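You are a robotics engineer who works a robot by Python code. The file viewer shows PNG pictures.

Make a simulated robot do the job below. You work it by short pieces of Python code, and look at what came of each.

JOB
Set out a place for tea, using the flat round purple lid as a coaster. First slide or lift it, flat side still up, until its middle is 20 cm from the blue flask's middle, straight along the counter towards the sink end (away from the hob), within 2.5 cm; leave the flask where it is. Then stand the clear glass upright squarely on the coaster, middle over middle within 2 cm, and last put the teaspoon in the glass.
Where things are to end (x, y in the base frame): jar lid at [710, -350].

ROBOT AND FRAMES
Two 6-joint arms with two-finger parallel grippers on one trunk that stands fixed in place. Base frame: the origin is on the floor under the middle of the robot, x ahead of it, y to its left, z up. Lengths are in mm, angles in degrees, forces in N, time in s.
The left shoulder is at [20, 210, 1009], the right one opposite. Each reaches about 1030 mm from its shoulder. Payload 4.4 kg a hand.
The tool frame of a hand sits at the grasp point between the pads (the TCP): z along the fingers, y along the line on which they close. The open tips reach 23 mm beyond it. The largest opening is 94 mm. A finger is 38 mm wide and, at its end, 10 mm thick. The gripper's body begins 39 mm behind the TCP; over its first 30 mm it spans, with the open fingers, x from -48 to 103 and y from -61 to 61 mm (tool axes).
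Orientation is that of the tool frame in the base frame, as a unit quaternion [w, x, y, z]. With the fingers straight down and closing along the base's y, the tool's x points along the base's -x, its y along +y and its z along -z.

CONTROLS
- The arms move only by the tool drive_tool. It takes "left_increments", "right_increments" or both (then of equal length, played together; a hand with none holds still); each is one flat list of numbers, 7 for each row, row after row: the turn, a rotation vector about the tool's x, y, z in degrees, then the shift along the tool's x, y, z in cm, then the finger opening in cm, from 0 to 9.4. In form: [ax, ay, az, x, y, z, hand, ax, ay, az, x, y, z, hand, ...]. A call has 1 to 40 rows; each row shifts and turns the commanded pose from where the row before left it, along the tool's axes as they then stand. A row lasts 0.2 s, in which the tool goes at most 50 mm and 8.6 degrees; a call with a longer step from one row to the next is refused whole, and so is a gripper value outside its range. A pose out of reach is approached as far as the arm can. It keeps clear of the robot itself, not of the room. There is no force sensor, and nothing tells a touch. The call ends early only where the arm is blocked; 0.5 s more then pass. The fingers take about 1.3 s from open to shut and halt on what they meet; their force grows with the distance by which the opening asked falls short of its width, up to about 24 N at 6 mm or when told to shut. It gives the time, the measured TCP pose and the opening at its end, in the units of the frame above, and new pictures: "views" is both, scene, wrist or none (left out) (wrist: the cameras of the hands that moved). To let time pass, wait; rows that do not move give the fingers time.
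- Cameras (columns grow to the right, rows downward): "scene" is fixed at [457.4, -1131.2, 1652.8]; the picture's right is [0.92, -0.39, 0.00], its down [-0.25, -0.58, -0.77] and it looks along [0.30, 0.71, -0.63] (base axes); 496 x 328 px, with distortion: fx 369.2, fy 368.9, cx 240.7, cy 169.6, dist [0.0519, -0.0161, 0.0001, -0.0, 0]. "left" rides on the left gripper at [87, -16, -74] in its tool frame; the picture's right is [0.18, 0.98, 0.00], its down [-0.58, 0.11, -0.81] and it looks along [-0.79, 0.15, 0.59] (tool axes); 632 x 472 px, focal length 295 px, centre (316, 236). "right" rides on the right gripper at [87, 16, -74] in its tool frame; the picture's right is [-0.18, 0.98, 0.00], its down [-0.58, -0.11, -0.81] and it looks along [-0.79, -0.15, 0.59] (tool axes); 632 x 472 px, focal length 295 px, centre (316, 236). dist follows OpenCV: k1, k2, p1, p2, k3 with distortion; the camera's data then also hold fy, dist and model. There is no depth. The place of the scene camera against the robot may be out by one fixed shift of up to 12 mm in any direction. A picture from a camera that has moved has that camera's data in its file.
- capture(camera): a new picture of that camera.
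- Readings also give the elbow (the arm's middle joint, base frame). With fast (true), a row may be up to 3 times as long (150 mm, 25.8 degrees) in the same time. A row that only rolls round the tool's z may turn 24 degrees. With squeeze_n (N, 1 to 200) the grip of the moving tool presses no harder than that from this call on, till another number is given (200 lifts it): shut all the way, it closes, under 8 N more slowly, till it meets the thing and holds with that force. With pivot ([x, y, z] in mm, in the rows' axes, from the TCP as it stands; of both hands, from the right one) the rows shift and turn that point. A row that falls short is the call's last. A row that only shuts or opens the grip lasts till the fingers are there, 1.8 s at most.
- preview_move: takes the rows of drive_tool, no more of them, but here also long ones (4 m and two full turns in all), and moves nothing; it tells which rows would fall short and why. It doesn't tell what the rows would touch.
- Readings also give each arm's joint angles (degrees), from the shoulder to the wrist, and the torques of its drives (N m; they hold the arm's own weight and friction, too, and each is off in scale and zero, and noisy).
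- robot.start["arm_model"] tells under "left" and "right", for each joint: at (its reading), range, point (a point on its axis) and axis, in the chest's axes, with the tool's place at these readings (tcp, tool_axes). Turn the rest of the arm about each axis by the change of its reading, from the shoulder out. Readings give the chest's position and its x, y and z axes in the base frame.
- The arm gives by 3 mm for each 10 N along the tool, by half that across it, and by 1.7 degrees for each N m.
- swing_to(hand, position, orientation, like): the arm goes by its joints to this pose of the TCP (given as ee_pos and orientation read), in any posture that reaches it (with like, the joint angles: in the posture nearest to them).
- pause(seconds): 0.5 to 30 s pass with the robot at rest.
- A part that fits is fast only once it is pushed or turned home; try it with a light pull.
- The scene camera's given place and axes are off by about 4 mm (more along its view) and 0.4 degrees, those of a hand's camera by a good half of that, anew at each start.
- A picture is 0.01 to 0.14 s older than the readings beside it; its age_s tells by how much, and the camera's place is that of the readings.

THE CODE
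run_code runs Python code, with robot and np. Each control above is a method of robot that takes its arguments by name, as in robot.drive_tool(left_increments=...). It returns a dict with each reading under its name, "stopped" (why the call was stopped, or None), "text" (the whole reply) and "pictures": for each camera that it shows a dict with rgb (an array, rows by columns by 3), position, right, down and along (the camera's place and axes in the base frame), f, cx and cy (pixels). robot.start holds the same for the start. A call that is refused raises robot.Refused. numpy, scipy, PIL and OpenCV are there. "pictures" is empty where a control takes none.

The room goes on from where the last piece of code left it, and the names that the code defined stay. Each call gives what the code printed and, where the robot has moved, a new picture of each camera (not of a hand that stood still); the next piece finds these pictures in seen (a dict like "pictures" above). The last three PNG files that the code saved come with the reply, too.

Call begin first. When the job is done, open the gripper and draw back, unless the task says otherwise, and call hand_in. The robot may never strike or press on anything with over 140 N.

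Request:
begin()

```text
The code runs in /workdir/runs/start0.
time_s: 0.0
left_ee_pos: [596.9, 72.0, 1166.1]
left_orientation: [0.0, 0.174, 0.985, -0.001]
left_finger_gap: 93.8
left_joint angles: [-29.0, 29.6, 0.0, 88.7, -18.2, 72.6, 15.9]
left_joint torques: [-12.52, -25.63, 1.79, -8.4, -1.54, 0.05, 0.08]
left_elbow: [250.9, 220.7, 1414.5]
right_ee_pos: [477.0, -541.7, 1271.9]
right_orientation: [0.0, 0.175, 0.985, 0.0]
right_finger_gap: 93.8
right_joint angles: [11.6, 8.5, 0.0, 80.5, -19.6, 87.0, 8.9]
right_joint torques: [-6.39, -15.32, 2.8, -6.2, -1.45, 0.14, 0.17]
right_elbow: [127.6, -386.2, 1431.3]
chest position: [0.7, 0.0, 1008.9]
chest axes: [[1.0, 0.0, 0.0], [0.0, 1.0, 0.0], [0.0, 0.0, 1.0]]
at 0 s; pictures: scene, right, left
```

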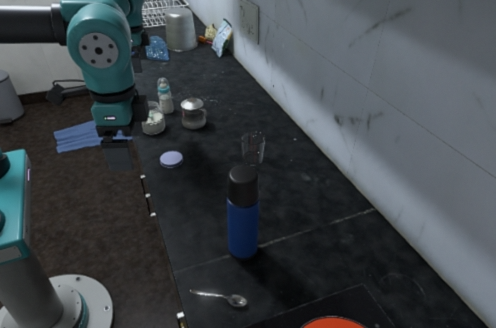

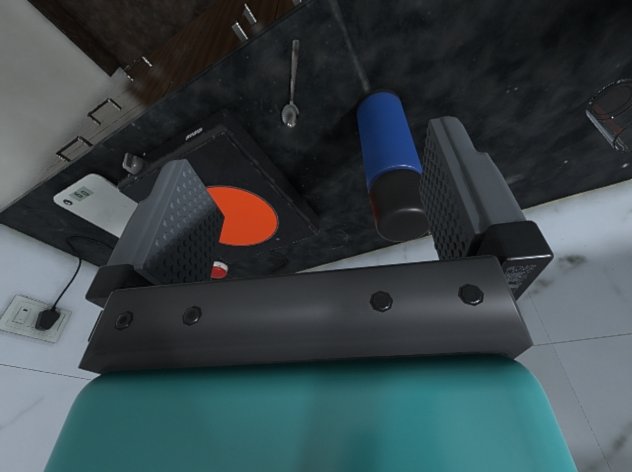

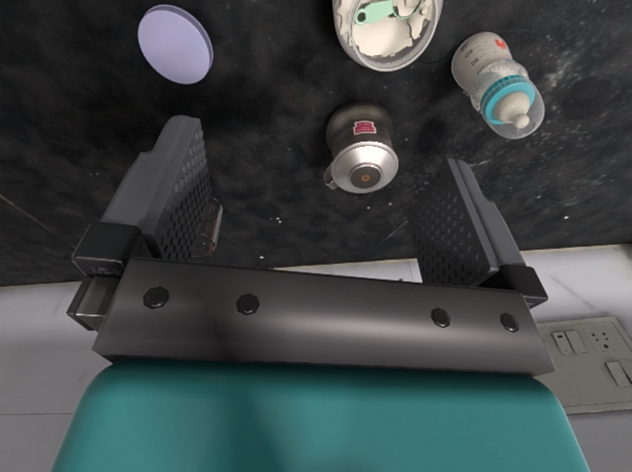

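```python
import pprint, os
s=robot.start
for k,v in s.items():
    if k=='pictures':
        for c,p in v.items():
            print(c,{kk:(vv if kk!='rgb' else vv.shape) for kk,vv in p.items()})
    else: print(k, v)
from PIL import Image
def save(p,name,scale=2,box=None):
    im=Image.fromarray(p['rgb'] if isinstance(p,dict) else p)
    if box: im=im.crop(box)
    im=im.resize((int(im.width*scale),int(im.height*scale)),Image.LANCZOS)
    im.save(name)
save(s['pictures']['scene'],'a.png',3)
save(s['pictures']['left'],'b.png',2)
save(s['pictures']['right'],'c.png',2)
print([m for m in dir(robot) if not m.startswith('_')])
```

```text
stopped None
text time_s: 0.0
left_ee_pos: [596.9, 72.0, 1166.1]
left_orientation: [0.0, 0.174, 0.985, -0.001]
left_finger_gap: 93.8
left_joint angles: [-29.0, 29.6, 0.0, 88.7, -18.2, 72.6, 15.9]
left_joint torques: [-12.52, -25.63, 1.79, -8.4, -1.54, 0.05, 0.08]
left_elbow: [250.9, 220.7, 1414.5]
right_ee_pos: [477.0, -541.7, 1271.9]
right_orientation: [0.0, 0.175, 0.985, 0.0]
right_finger_gap: 93.8
right_joint angles: [11.6, 8.5, 0.0, 80.5, -19.6, 87.0, 8.9]
right_joint torques: [-6.39, -15.32, 2.8, -6.2, -1.45, 0.14, 0.17]
right_elbow: [127.6, -386.2, 1431.3]
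chest position: [0.7, 0.0, 1008.9]
chest axes: [[1.0, 0.0, 0.0], [0.0, 1.0, 0.0], [0.0, 0.0, 1.0]]
time_s 0.0
left_ee_pos [596.9, 72.0, 1166.1]
left_orientation [0.0, 0.174, 0.985, -0.001]
left_finger_gap 93.8
left_joint angles [-29.0, 29.6, 0.0, 88.7, -18.2, 72.6, 15.9]
left_joint torques [-12.52, -25.63, 1.79, -8.4, -1.54, 0.05, 0.08]
left_elbow [250.9, 220.7, 1414.5]
right_ee_pos [477.0, -541.7, 1271.9]
right_orientation [0.0, 0.175, 0.985, 0.0]
right_finger_gap 93.8
right_joint angles [11.6, 8.5, 0.0, 80.5, -19.6, 87.0, 8.9]
right_joint torques [-6.39, -15.32, 2.8, -6.2, -1.45, 0.14, 0.17]
right_elbow [127.6, -386.2, 1431.3]
chest position [0.7, 0.0, 1008.9]
chest axes [[1.0, 0.0, 0.0], [0.0, 1.0, 0.0], [0.0, 0.0, 1.0]]
scene {'position': array([  457.4, -1131.2,  1652.8]), 'right': array([ 0.9197, -0.3926,  0.    ]), 'down': array([-0.2492, -0.5839, -0.7726]), 'along': array([ 0.3033,  0.7106, -0.6348]), 'f': 369.2, 'cx': 240.7, 'cy': 169.6, 'fy': 368.9, 'dist': array([ 0.0519, -0.0161,  0.0001, -0.    ,  0.    ]), 'model': 'radial', 'age_s': 0.052, 'rgb': (328, 496, 3)}
right {'position': array([ 400.2, -495.9, 1343.7]), 'right': array([ 0.5105,  0.8599, -0.0015]), 'down': array([ 0.5081, -0.3003,  0.8072]), 'along': array([ 0.6936, -0.4128, -0.5903]), 'f': 294.7, 'cx': 316.0, 'cy': 236.0, 'age_s': 0.05, 'rgb': (472, 632, 3)}
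left {'position': array([ 510.4,   88.2, 1239.6]), 'right': array([ 0.1669,  0.9859, -0.0012]), 'down': array([ 0.582 , -0.0976,  0.8073]), 'along': array([ 0.7959, -0.1354, -0.5902]), 'f': 294.7, 'cx': 316.0, 'cy': 236.0, 'age_s': 0.038, 'rgb': (472, 632, 3)}
arm_model {'left': {'at': [-29.02, 29.56, 0.0, 88.66, -18.23, 72.58, 15.94], 'range': [[-129.0, 129.0], [-84.0, 118.0], [0.0, 0.0], [2.0, 147.0], [-164.0, 164.0], [-115.0, 115.0], [-172.0, 172.0]], 'point': [[20.0, 148.4, -167.7], [20.0, 209.6, 0.0], [80.5, 219.9, 126.1], [252.9, 220.8, 407.4], [361.2, 157.5, 409.3], [596.9, 72.5, 334.2], [597.0, 72.4, 264.2]], 'axis': [[0.0, 0.3429, 0.9394], [0.4852, 0.8214, -0.2998], [0.0, 0.0, 0.0], [0.4852, 0.8214, -0.2998], [-0.7705, 0.5637, 0.2977], [0.5902, 0.8073, -0.0012], [-0.0007, 0.002, 1.0]], 'slides': [False, False, False, False, False, False, False], 'tcp': [597.1, 72.2, 157.2], 'tool_axes': [[-0.9383, 0.3458, -0.0014], [0.3458, 0.9383, -0.0016], [0.0007, -0.002, -1.0]]}, 'right': {'at': [11.59, 8.51, 0.0, 80.53, -19.64, 86.96, 8.92], 'range': [[-129.0, 129.0], [-84.0, 118.0], [0.0, 0.0], [2.0, 147.0], [-164.0, 164.0], [-115.0, 115.0], [-172.0, 172.0]], 'point': [[20.0, -148.4, -167.7], [20.0, -209.6, 0.0], [40.3, -261.1, 128.9], [127.5, -386.8, 421.2], [242.9, -423.8, 453.4], [475.9, -542.1, 440.0], [475.9, -542.1, 370.0]], 'axis': [[0.0, 0.3429, -0.9394], [0.201, 0.9202, 0.3359], [0.0, 0.0, 0.0], [0.201, 0.9202, 0.3359], [0.9795, -0.1945, -0.0531], [0.1948, 0.9808, 0.0002], [0.0, 0.0002, -1.0]], 'slides': [False, False, False, False, False, False, False], 'tcp': [475.9, -542.0, 263.0], 'tool_axes': [[-0.9388, 0.3446, 0.0], [0.3446, 0.9388, 0.0002], [0.0, 0.0002, -1.0]]}}
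['Refused', 'start']
at 0 s; pictures: a.png, b.png, c.png
```

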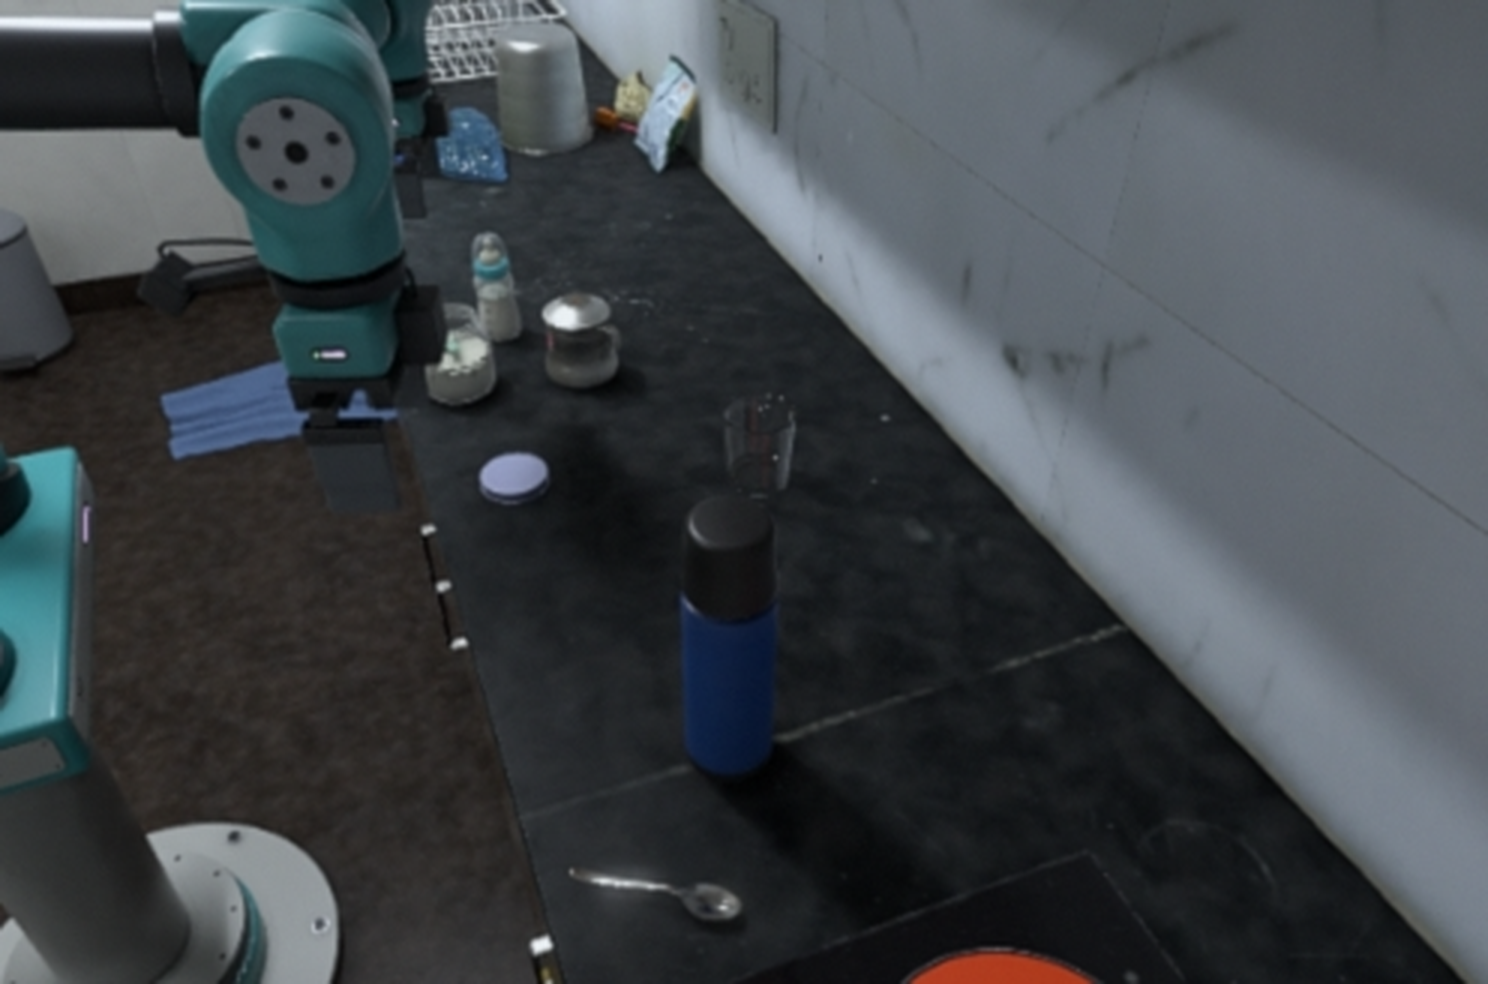

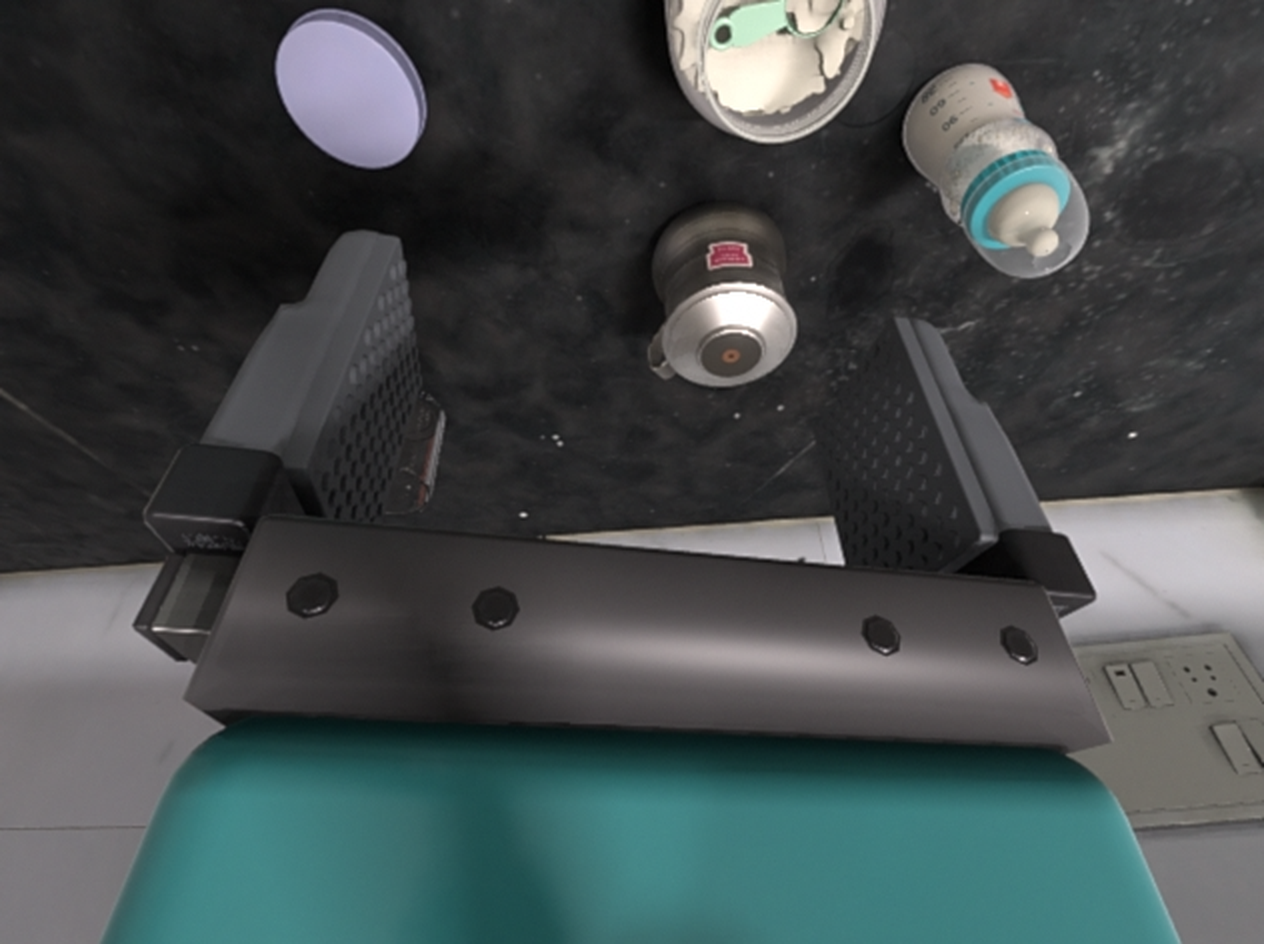

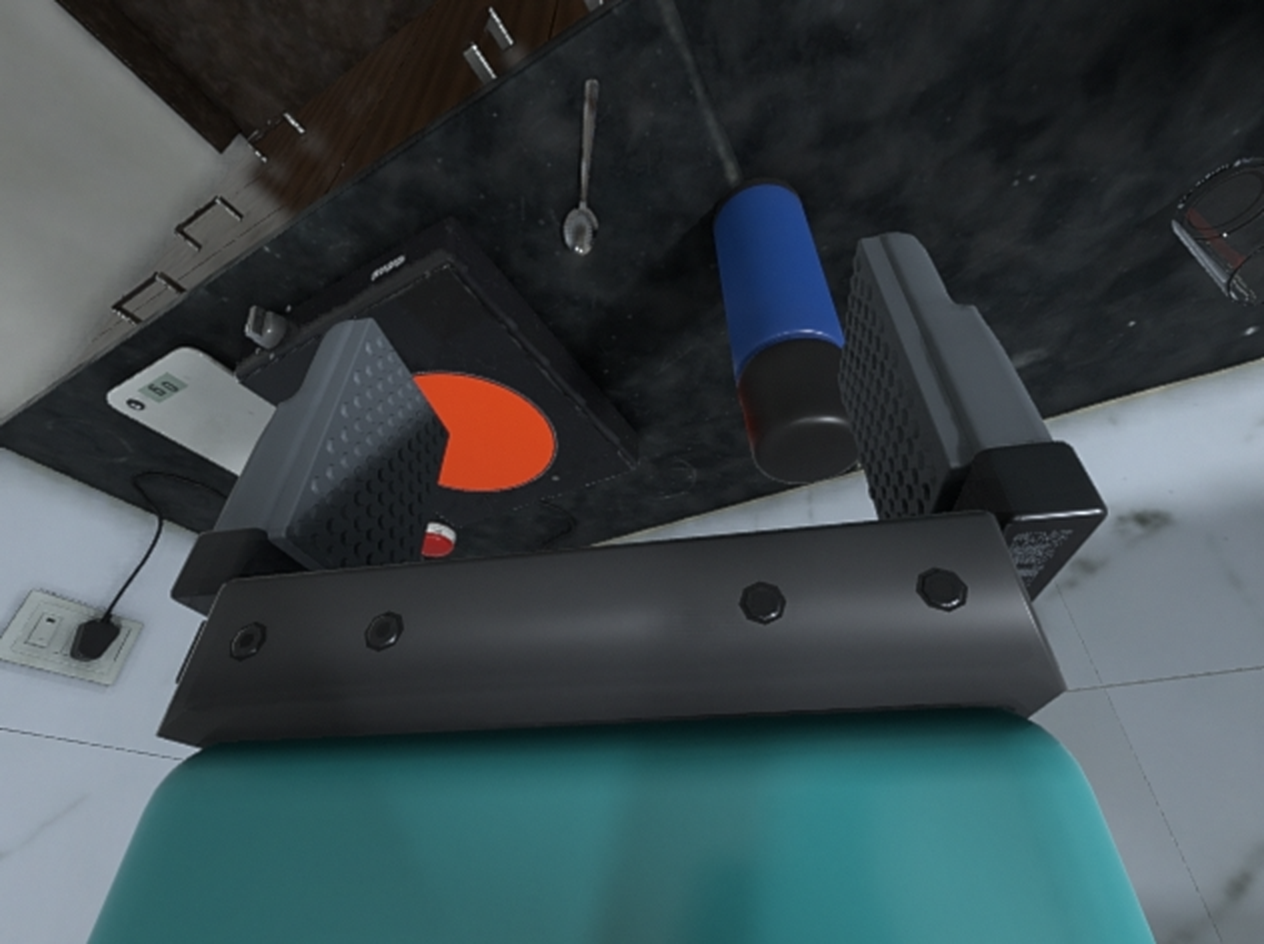

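```python
import cv2
from scipy.spatial.transform import Rotation as Rot
def ray(p,u,v):
    if 'dist' in p and p['dist'] is not None:
        K=np.array([[p['f'],0,p['cx']],[0,p.get('fy',p['f']),p['cy']],[0,0,1]])
        xy=cv2.undistortPoints(np.array([[[u,v]]],float),K,np.array(p['dist'],float))[0,0]
    else: xy=((u-p['cx'])/p['f'],(v-p['cy'])/p['f'])
    d=p['along']+xy[0]*p['right']+xy[1]*p['down']
    return np.array(p['position'],float),d/np.linalg.norm(d)
def onz(p,u,v,z):
    o,d=ray(p,u,v); return o+d*(z-o[2])/d[2]
def tri(*obs):
    A=np.zeros((3,3));b=np.zeros(3);rs=[]
    for p,u,v in obs:
        o,d=ray(p,u,v);M=np.eye(3)-np.outer(d,d);A+=M;b+=M@o;rs.append((o,M))
    x=np.linalg.solve(A,b)
    return x,[round(float(np.linalg.norm(M@(x-o))),1) for o,M in rs]
def proj(p,X):
    X=np.atleast_2d(X)-p['position']
    x=X@p['right']/(X@p['along']);y=X@p['down']/(X@p['along'])
    if 'dist' in p and p['dist'] is not None:
        k1,k2,p1,p2,k3=p['dist'];r2=x*x+y*y;s=1+k1*r2+k2*r2**2+k3*r2**3
        x,y=x*s+2*p1*x*y+p2*(r2+2*x*x),y*s+p1*(r2+2*y*y)+2*p2*x*y
    return np.c_[p['cx']+p['f']*x,p['cy']+p.get('fy',p['f'])*y]
P0=robot.start['pictures'];S,L,R=P0['scene'],P0['left'],P0['right']
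np.set_printoptions(precision=1,suppress=True)
print('lid',tri((S,514/3,474/3),(L,348/2,94/2)))
print('spoon end',tri((S,572/3,874/3),(R,592/2,82/2)))
print('spoon bowl',tri((S,713/3,902/3),(R,580/2,229/2)))
print('flask top',tri((S,730/3,520/3),(R,806/2,450/2)))
print('pot top',tri((S,577/3,302/3),(L,730/2,356/2)))
print('glass base',tri((S,760/3,478/3),(R,1228/2,198/2)))
```

```text
lid (array([631.3, -97.6, 865. ]), [4.9, 4.9])
spoon end (array([ 543.8, -615.1,  850.5]), [2.0, 2.0])
spoon bowl (array([ 635.8, -687.8,  857.2]), [3.8, 3.8])
flask top (array([ 710.3, -549.3, 1115.4]), [4.4, 4.4])
pot top (array([782.8, 106.8, 953.8]), [1.5, 1.5])
glass base (array([ 911.5, -182.6,  836.6]), [0.7, 0.7])
at 0 s; pictures: none, as the robot has not moved
```

```python
state={}
def upd(r):
    for k,v in r.items():
        if k not in('pictures','text'): state[k]=v
    return r
upd(robot.start)
def q2R(q): return Rot.from_quat([q[1],q[2],q[3],q[0]]).as_matrix()
def R2q(Rm):
    q=Rot.from_matrix(Rm).as_quat(); return [float(q[3]),float(q[0]),float(q[1]),float(q[2])]
def pose(h): return np.array(state[h+'_ee_pos'],float),q2R(state[h+'_orientation'])
grip={'left':9.4,'right':9.4}
RD=np.array([[-1,0,0],[0,1,0],[0,0,-1.]])
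def Rz(a): return Rot.from_euler('z',a,degrees=True).as_matrix()
def Ry(a): return Rot.from_euler('y',a,degrees=True).as_matrix()
def Rx(a): return Rot.from_euler('x',a,degrees=True).as_matrix()
def ori(yaw=0,pitch=0,roll=0):
    # pitch>0: fingers lean forward (away from camera side); yaw about base z
    return Rz(yaw)@Ry(-pitch)@Rx(roll)@RD
def mkrows(h,wps,step=30,astep=6,g=None,start=None):
    p,Rm=start if start else pose(h)
    g=grip[h] if g is None else g
    rows=[]
    for (p1,R1) in wps:
        p1=np.array(p1,float); R1=Rm if R1 is None else R1
        rv=Rot.from_matrix(Rm.T@R1).as_rotvec()
        n=max(1,int(np.ceil(np.linalg.norm(p1-p)/step)),int(np.ceil(np.degrees(np.linalg.norm(rv))/astep)))
        dp=(p1-p)/n; dR=Rot.from_rotvec(rv/n).as_matrix()
        for i in range(n):
            rows.append(list(np.degrees(rv/n))+list(Rm.T@dp/10)+[g])
            Rm=Rm@dR
        p=p1;Rm=R1
    return rows
def flat(rows): return [float(x) for r in rows for x in r]
def show(h):
    p,Rm=pose(h); print(h,'pos',p,'z',np.round(Rm[:,2],3).tolist(),'y',np.round(Rm[:,1],3).tolist(),'gap',state[h+'_finger_gap'],'joints',state[h+'_joint angles'],'tq',state[h+'_joint torques'],'elbow',state[h+'_elbow'],'stopped',state.get('stopped'))
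def go(h,wps,step=30,astep=6,g=None,views='none',**kw):
    if g is not None: grip[h]=g
    rows=mkrows(h,wps,step,astep)
    for i in range(0,len(rows),40):
        r=upd(robot.drive_tool(**{h+'_increments':flat(rows[i:i+40])},views=views,**kw))
        if r['stopped']: print('STOPPED',r['stopped']);break
    show(h); return r
def prev(h,wps,start=None):
    rows=mkrows(h,wps,400,60,start=start)
    r=robot.preview_move(**{h+'_increments':flat(rows)}); print(r['text']); return r
def setgrip(h,g,**kw):
    grip[h]=g
    r=upd(robot.drive_tool(**{h+'_increments':[0,0,0,0,0,0,g]},**kw)); show(h); return r
def cap(c):
    r=robot.capture(camera=c); return r['pictures'][c]
print(ori(-20)); print(pose('left')[1])
prev('left',[((640,-100,1100),ori(-20,-20))])
prev('left',[((780,-150,1100),ori(-20,0))])
```

```text
[[-0.9  0.3  0. ]
 [ 0.3  0.9  0. ]
 [ 0.   0.  -1. ]]
[[-0.9  0.3 -0. ]
 [ 0.3  0.9 -0. ]
 [-0.  -0.  -1. ]]
every row is in reach
left hand would fall short: row 1 (row 1: the arm is stretched; short by 45.0 mm and 0.0 degrees; no clear posture reaches the last pose from here; it does with the tool turned by [-10.0, -28.0, 0.0] degrees about the base axes)
at 0 s; pictures: scene
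```

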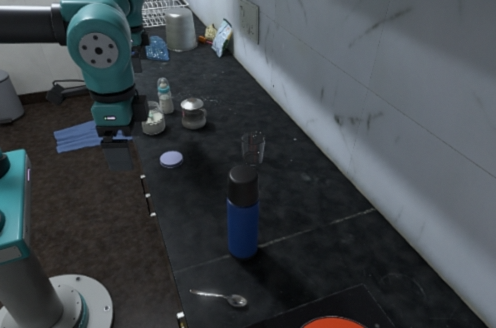

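```python
go('left',[((600,-60,1120),ori(-20,-10))])
LA=cap('left')
go('left',[((740,-110,1090),ori(-25,10))])
LB=cap('left')
save(LA,'a.png',2);save(LB,'b.png',2)
```

```text
left pos [ 598.4  -59.1 1119.2] z [-0.155, 0.062, -0.986] y [0.344, 0.939, 0.005] gap 93.8 joints [-36.4, 43.9, 0.0, 76.3, -13.2, 81.8, 22.3] tq [-12.43, -32.84, 1.72, -8.32, -1.41, 0.11, 0.06] elbow [305.1, 117.4, 1369.6] stopped None
left pos [ 741.  -110.6 1090. ] z [0.152, -0.078, -0.985] y [0.42, 0.907, -0.007] gap 93.8 joints [-33.3, 58.0, 0.0, 53.8, -18.8, 70.2, 13.6] tq [-14.96, -39.86, 1.77, -8.99, -1.75, -0.25, 0.23] elbow [372.3, 66.7, 1288.3] stopped None
at 3 s; pictures: scene, left, a.png, b.png
```

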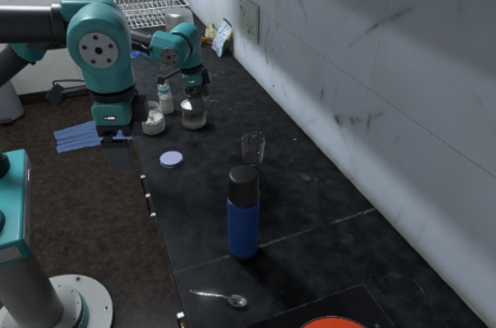

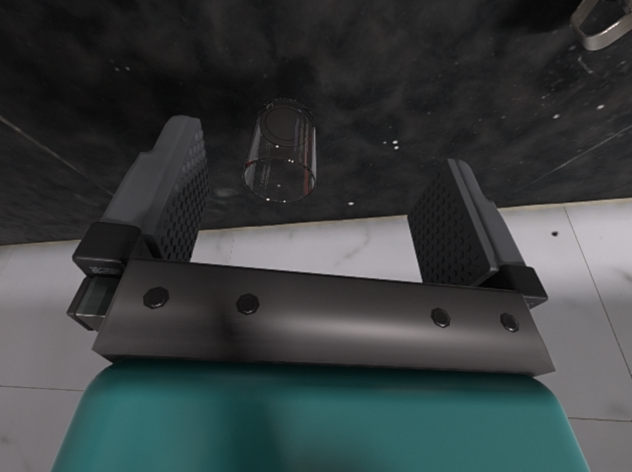

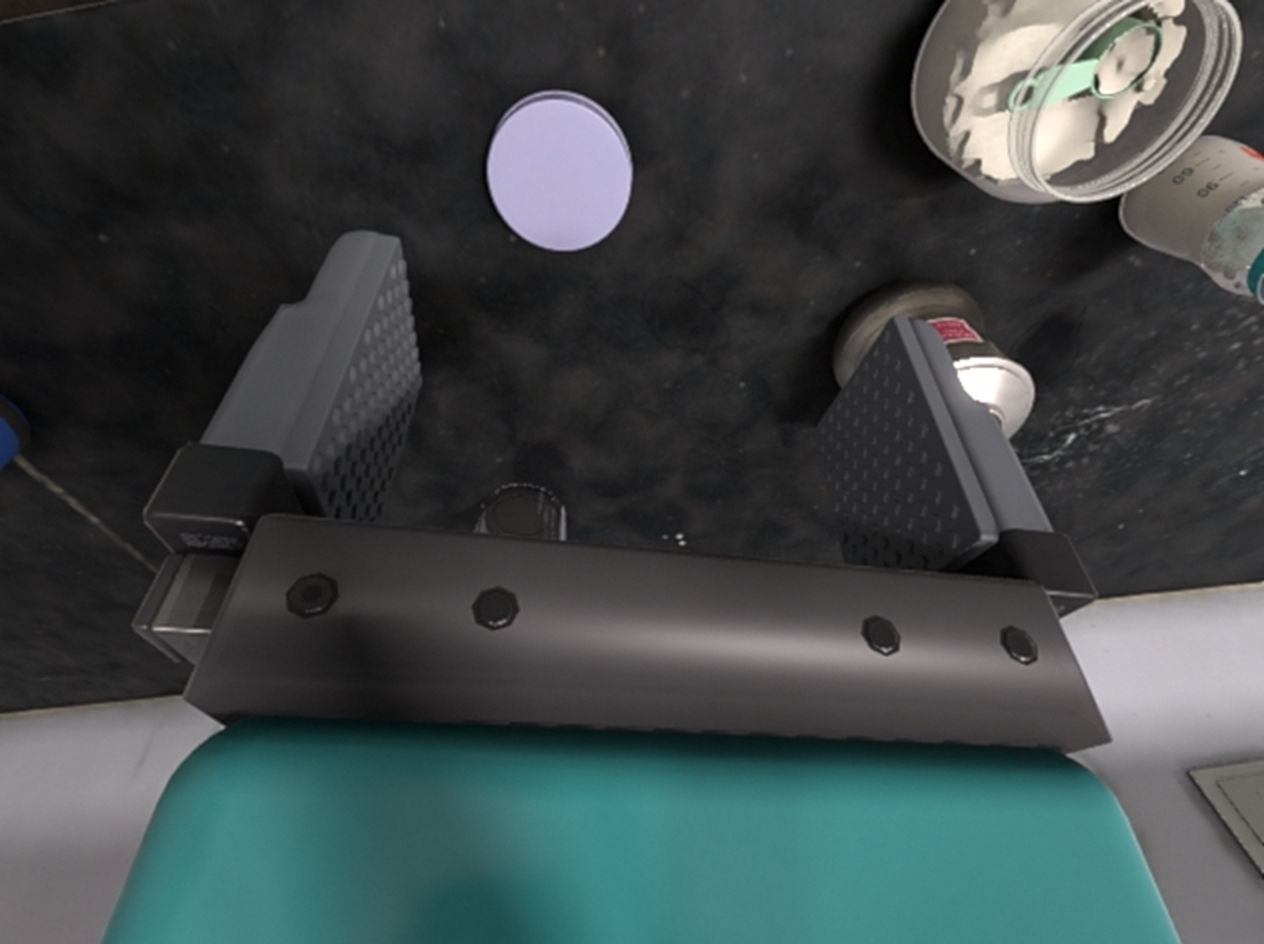

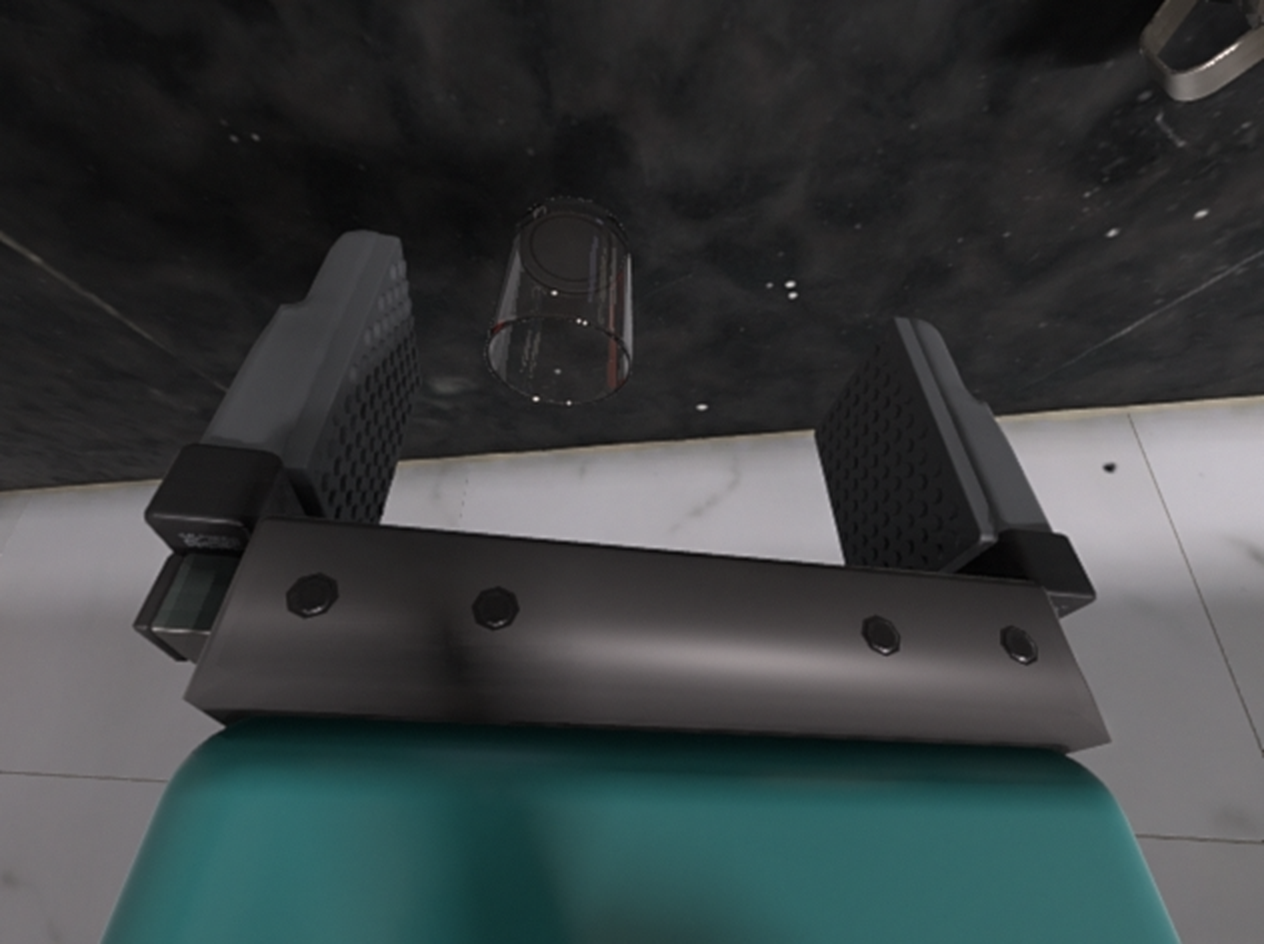

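```python
def blob(p,u,v,r=3):
    g=p['rgb'].astype(float).mean(2);u=int(round(u));v=int(round(v))
    w=g[v-r:v+r+1,u-r:u+r+1];w=np.clip(w-np.median(w)-10,0,None)
    yy,xx=np.mgrid[v-r:v+r+1,u-r:u+r+1]
    return (p,(w*xx).sum()/w.sum(),(w*yy).sum()/w.sum())
print(tri(blob(L,555/2,436/2,2),blob(LA,680/2,536/2,2),blob(LB,790/2,284/2,2)))
print(tri(blob(L,560/2,443/2,2),blob(LA,685/2,543/2,2),blob(LB,793/2,295/2,2)))
print(tri(blob(L,523/2,515/2),blob(LB,701/2,407/2)))
print(tri(blob(L,780/2,407/2),blob(LB,1201/2,214/2)))
print(tri(blob(L,736/2,415/2),blob(LB,1112/2,232/2)))
def lidmask(p,thr=None):
    im=p['rgb'].astype(int)
    m=((im[...,2]-im[...,1]>12)&(im[...,2]>150)&(im[...,0]>=im[...,1]-4)).astype(np.uint8)
    n,lab,st,c=cv2.connectedComponentsWithStats(m)
    k=1+np.argmax(st[1:,4]); m=(lab==k).astype(np.uint8)
    cs,_=cv2.findContours(m,cv2.RETR_EXTERNAL,cv2.CHAIN_APPROX_NONE)
    return max(cs,key=len)[:,0,:].astype(float)
def circ(X):
    A=np.c_[2*X[:,:2],np.ones(len(X))];s=np.linalg.lstsq(A,(X[:,:2]**2).sum(1),rcond=None)[0]
    r=np.sqrt(s[2]+s[0]**2+s[1]**2);return s[:2],round(r,1),round(np.std(np.linalg.norm(X[:,:2]-s[:2],axis=1)),2)
for z in(855,860,865,870):
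    print(z,[circ(np.array([onz(p,u,v,z) for u,v in lidmask(p)])) for p in (L,LA)])
save(LA,'a.png',8,(230,35,330,135));save(LB,'b.png',8,(225,85,335,215));save(S,'c.png',10,(145,110,285,180))
```

```text
(array([951.2, -66.2, 858.1]), [0.5, 0.6, 0.8])
(array([961.3, -64.7, 858.1]), [0.4, 0.4, 0.6])
(array([1085.8, -144.4,  858.5]), [0.9, 0.9])
(array([943.9, 156.7, 857.9]), [0.6, 0.6])
(array([948.3, 115.6, 857.9]), [0.6, 0.6])
855 [(array([ 631.7, -102.6]), np.float64(38.7), np.float64(0.35)), (array([629.9, -95.6]), np.float64(39.8), np.float64(1.1))]
860 [(array([ 630.1, -100.1]), np.float64(38.2), np.float64(0.34)), (array([628.4, -94.9]), np.float64(39.2), np.float64(1.09))]
865 [(array([628.5, -97.6]), np.float64(37.7), np.float64(0.34)), (array([626.9, -94.2]), np.float64(38.7), np.float64(1.07))]
870 [(array([627. , -95.1]), np.float64(37.2), np.float64(0.33)), (array([625.4, -93.6]), np.float64(38.1), np.float64(1.05))]
at 3 s; pictures: a.png, b.png, c.png
```

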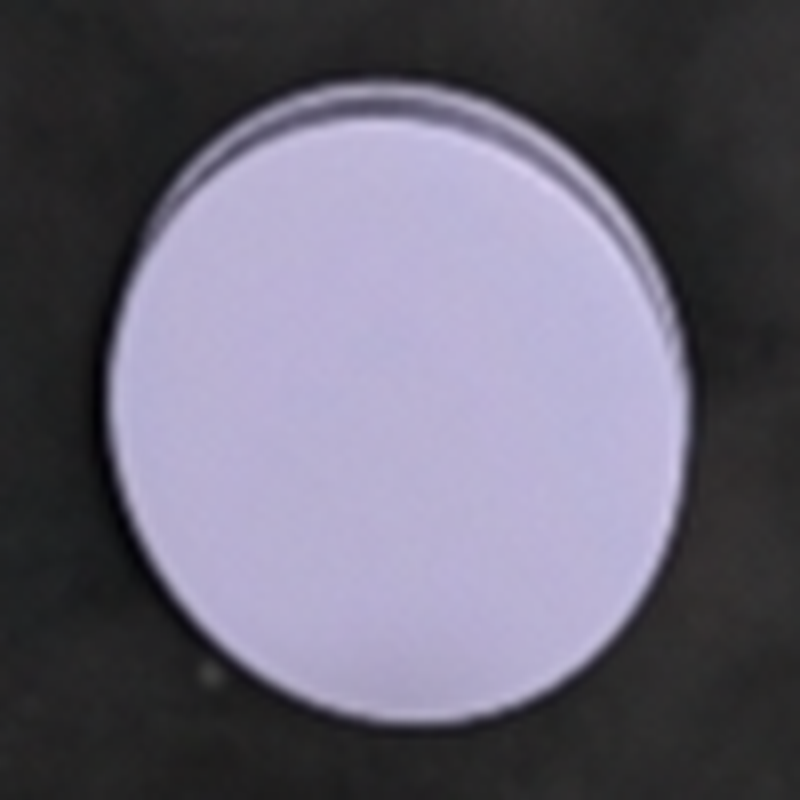

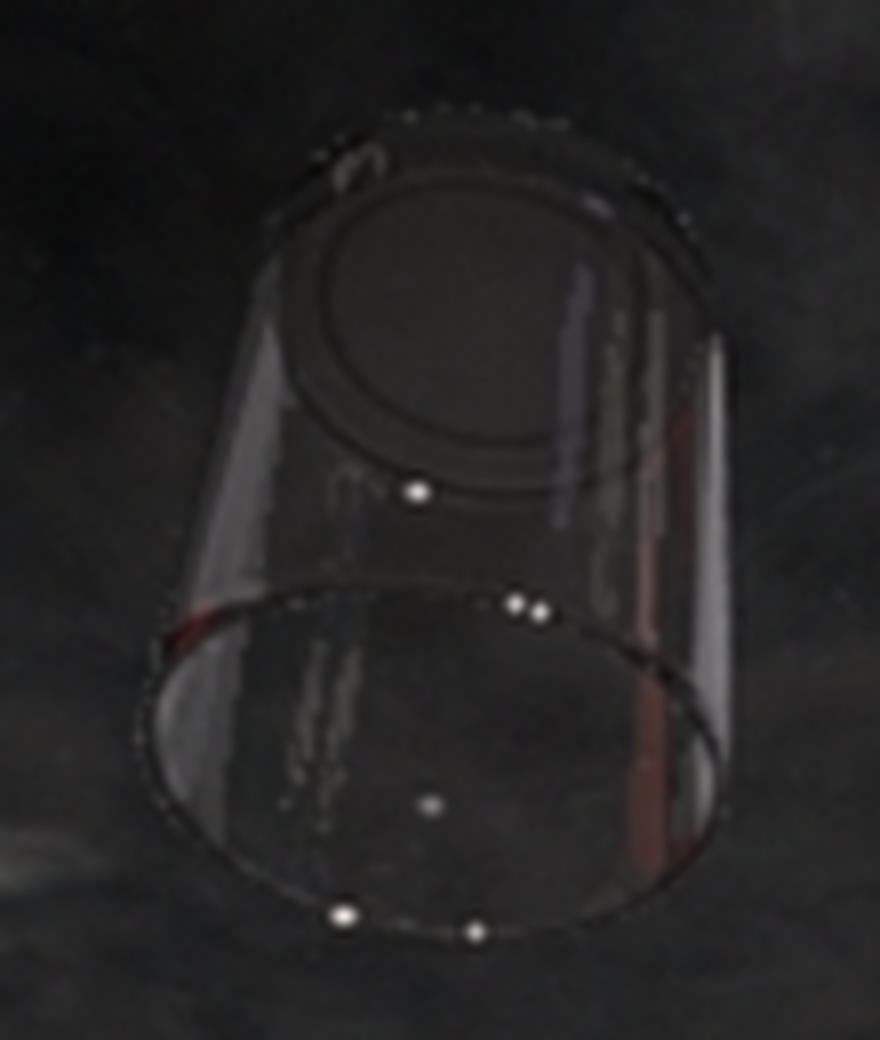

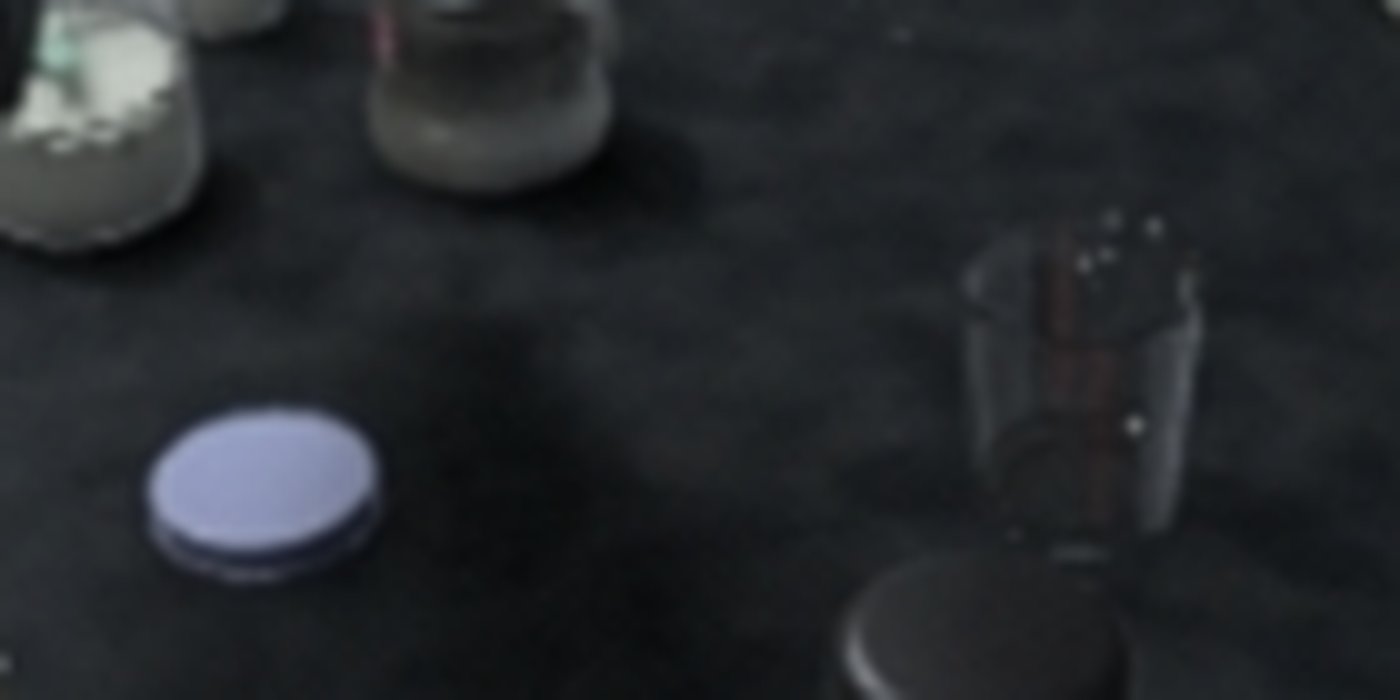

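```python
prev('left',[((600,170,1150),ori(-70,10))])
go('left',[((680,0,1150),ori(-45,10)),((600,170,1150),ori(-70,10))])
LC=cap('left')
go('right',[((520,-480,1230),ori(-20,-10))])
RA=cap('right')
go('right',[((600,-300,1150),ori(0,-10))])
RB=cap('right')
go('right',[((620,-150,1030),ori(10,-10))])
RC=cap('right')
save(RA,'a.png',2);save(RB,'b.png',2);save(RC,'c.png',2)
```

```text
every row is in reach
left pos [ 599.7  168.6 1151.1] z [0.058, -0.167, -0.984] y [0.942, 0.336, -0.002] gap 93.8 joints [-18.5, 23.3, 0.0, 93.9, -12.3, 63.4, -46.9] tq [-12.45, -24.11, 1.55, -8.2, -1.42, -0.06, 0.12] elbow [229.9, 286.1, 1421.7] stopped None
right pos [ 519.3 -479.  1229.9] z [-0.167, 0.062, -0.984] y [0.346, 0.938, 0.001] gap 93.8 joints [6.6, 15.6, 0.0, 79.6, -17.3, 92.7, 15.7] tq [-8.08, -17.4, 2.97, -5.78, -1.32, 0.2, 0.15] elbow [183.0, -378.6, 1417.3] stopped None
right pos [ 598.7 -302.  1150.1] z [-0.171, -0.002, -0.985] y [-0.002, 1.0, -0.002] gap 93.8 joints [-8.4, 25.4, 0.0, 86.1, -18.3, 82.3, 14.7] tq [-10.34, -18.01, 2.9, -5.36, -1.27, 0.27, 0.2] elbow [255.8, -317.8, 1401.5] stopped None
right pos [ 619.5 -149.2 1030.1] z [-0.173, -0.033, -0.984] y [-0.172, 0.985, -0.003] gap 93.8 joints [-17.6, 37.1, 0.0, 92.6, -18.8, 68.2, 19.4] tq [-10.74, -21.26, 2.77, -5.17, -1.04, 0.22, 0.06] elbow [319.3, -240.5, 1368.6] stopped None
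at 11 s; pictures: scene, right, left, a.png, b.png, c.png
```

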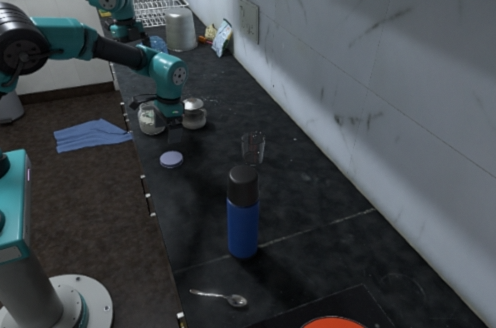

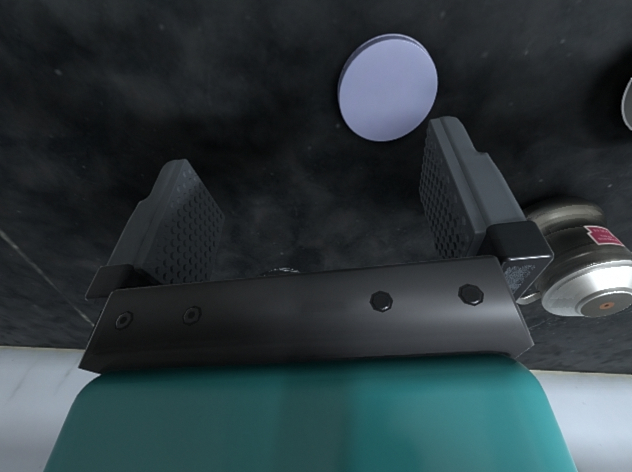

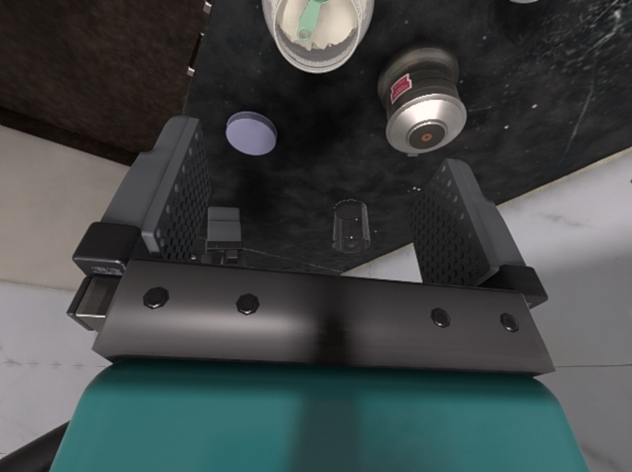

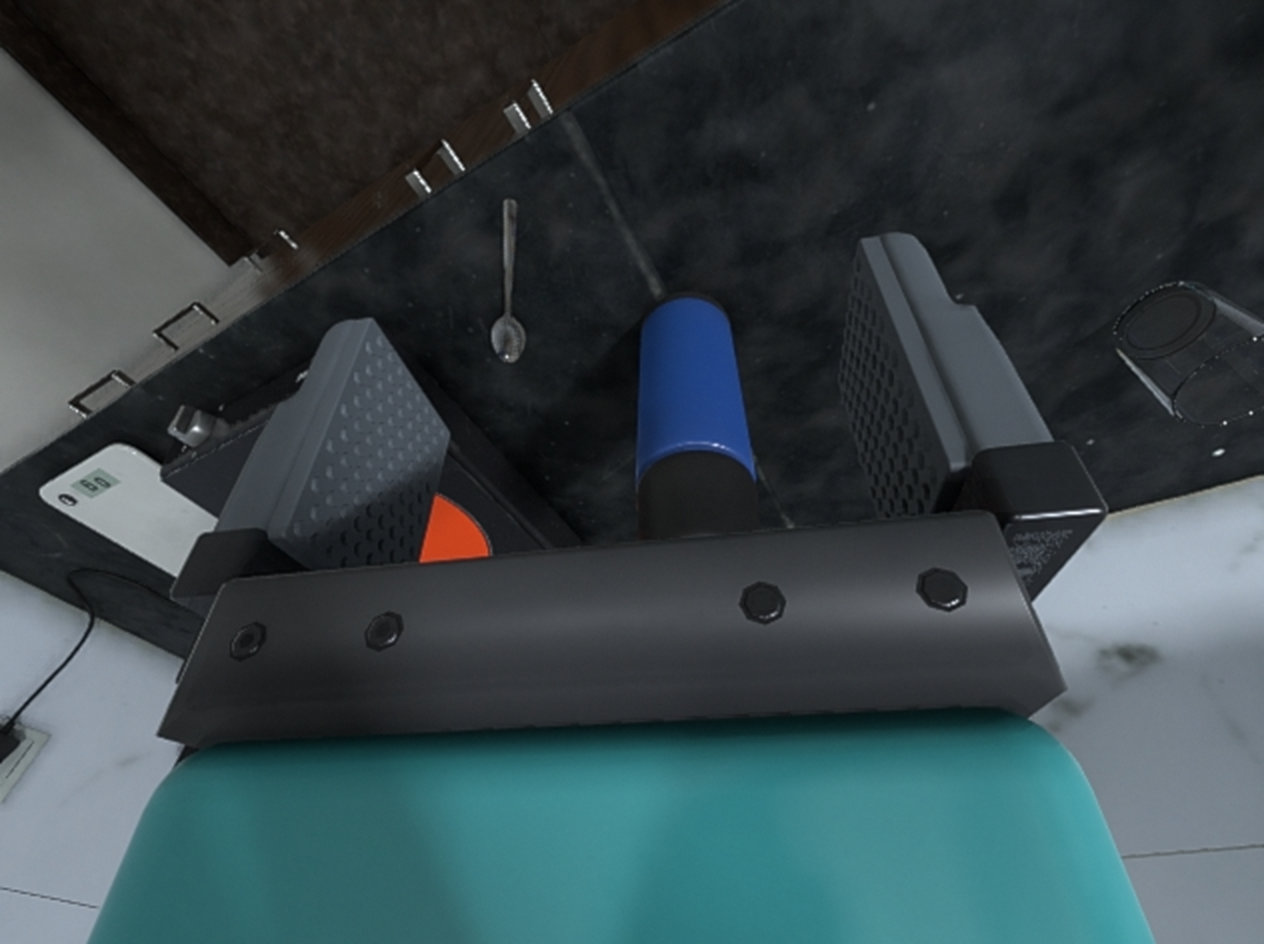

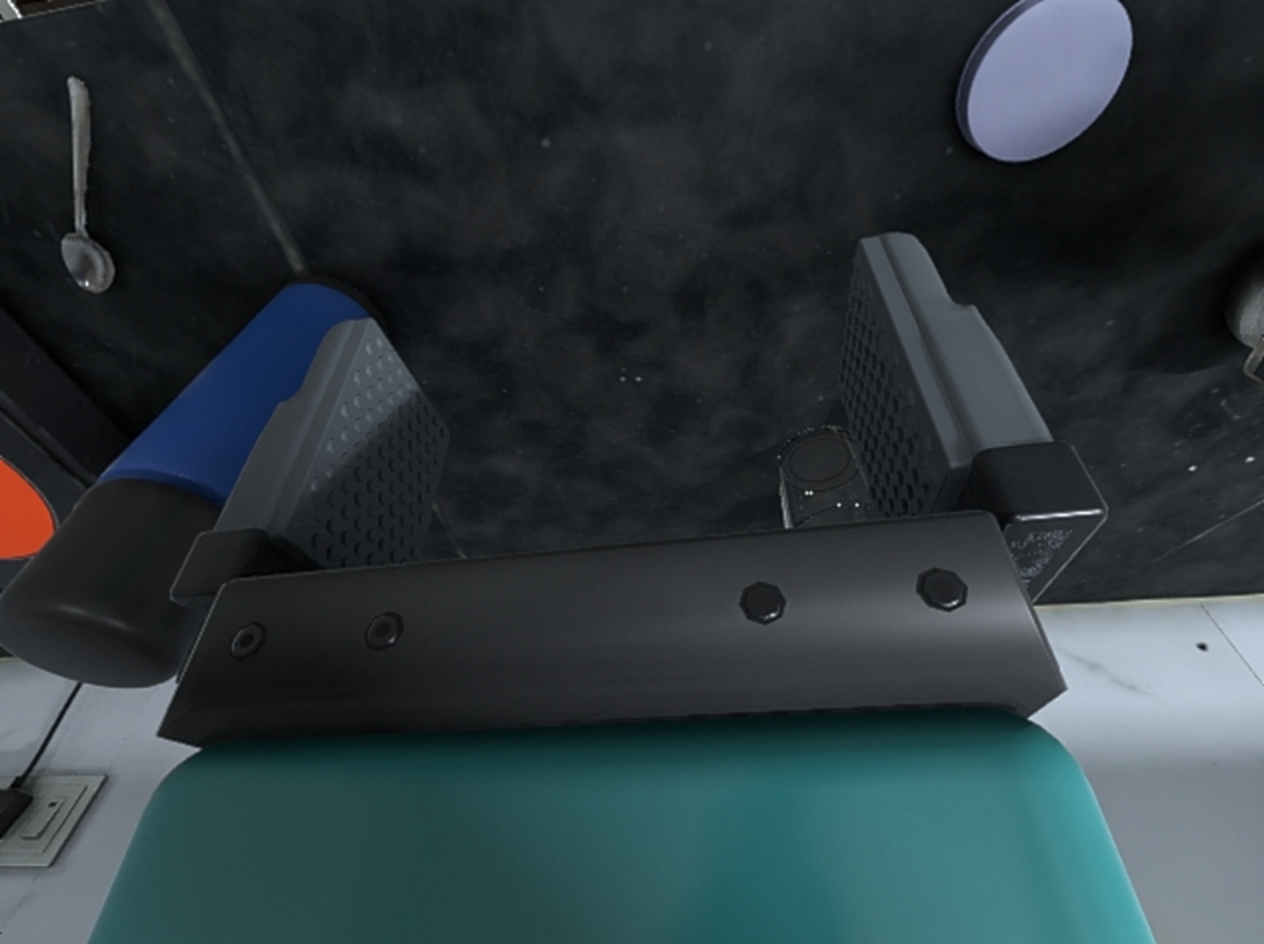

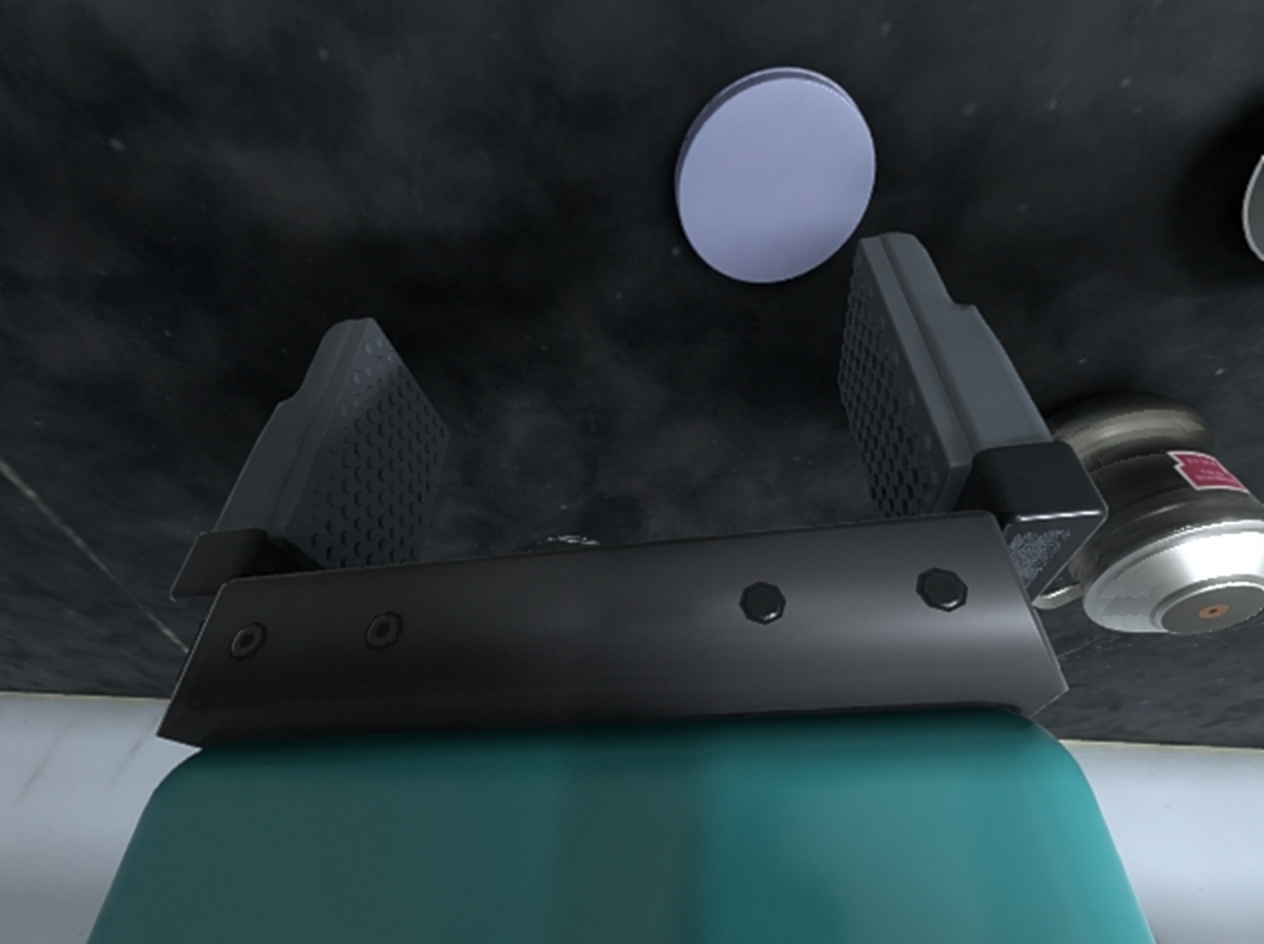

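```python
def blob(p,u,v,r=2):
    g=p['rgb'].astype(float).mean(2);u=int(round(u-.25));v=int(round(v-.25))
    w=g[v-r-1:v+r+2,u-r-1:u+r+2];m=np.median(w);w=g[v-r:v+r+1,u-r:u+r+1];w=np.clip(w-m-0.3*(w.max()-m),0,None)
    yy,xx=np.mgrid[v-r:v+r+1,u-r:u+r+1]
    return (p,(w*xx).sum()/w.sum(),(w*yy).sum()/w.sum())
print('near lid',tri(blob(RB,949/2,150/2),blob(RC,676/2,252/2),blob(LA,512/2,239/2)))
print('near lid R',tri(blob(RB,949/2,150/2),blob(RC,676/2,252/2)))
print('speck',tri(blob(RA,871/2,106/2),blob(RB,546/2,143/2),blob(RC,117/2,145/2),blob(LA,103/2,238/2)))
print('speckR',tri(blob(RA,871/2,106/2),blob(RB,546/2,143/2),blob(RC,117/2,145/2)))
print('pair',tri(blob(R,1017/2,182/2),blob(RB,623/2,378/2),blob(LB,234/2,138/2)))
print('pair',tri(blob(R,1032/2,177/2),blob(RB,638/2,379/2),blob(LB,255/2,137/2)))
print('pot',tri(blob(L,730/2,356/2),blob(RC,1213/2,611/2),blob(LC,427,137)))
for z in(865,870,875):
    print(z,[circ(np.array([onz(p,u,v,z) for u,v in lidmask(p)])) for p in (L,LA,RC)])
save(RC,'a.png',7,(325,25,450,150));save(LC,'b.png',10,(215,100,290,165))
```

```text
near lid (array([ 658.9, -134.4,  850.5]), [0.9, 1.5, 0.9])
near lid R (array([ 656.4, -136.1,  856.6]), [0.3, 0.3])
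speck (array([ 612.1, -363.5,  859.1]), [1.1, 1.6, 1.1, 1.8])
speckR (array([ 611.5, -363.5,  861.4]), [0.8, 1.1, 0.6])
pair (array([ 784.2, -351.6,  854.5]), [1.0, 1.5, 0.7])
pair (array([ 786.3, -339.6,  854.1]), [1.0, 1.4, 0.6])
pot (array([773.4, 104.1, 963.4]), [1.6, 1.2, 2.6])
Traceback (most recent call last):
  File "code7", line 15, in <module>
    print(z,[circ(np.array([onz(p,u,v,z) for u,v in lidmask(p)])) for p in (L,LA,RC)])
                                                    ~~~~~~~^^^
  File "code5", line 16, in lidmask
    k=1+np.argmax(st[1:,4]); m=(lab==k).astype(np.uint8)
        ~~~~~~~~~^^^^^^^^^^
ValueError: attempt to get argmax of an empty sequence
at 11 s; pictures: none, as the robot has not moved
```

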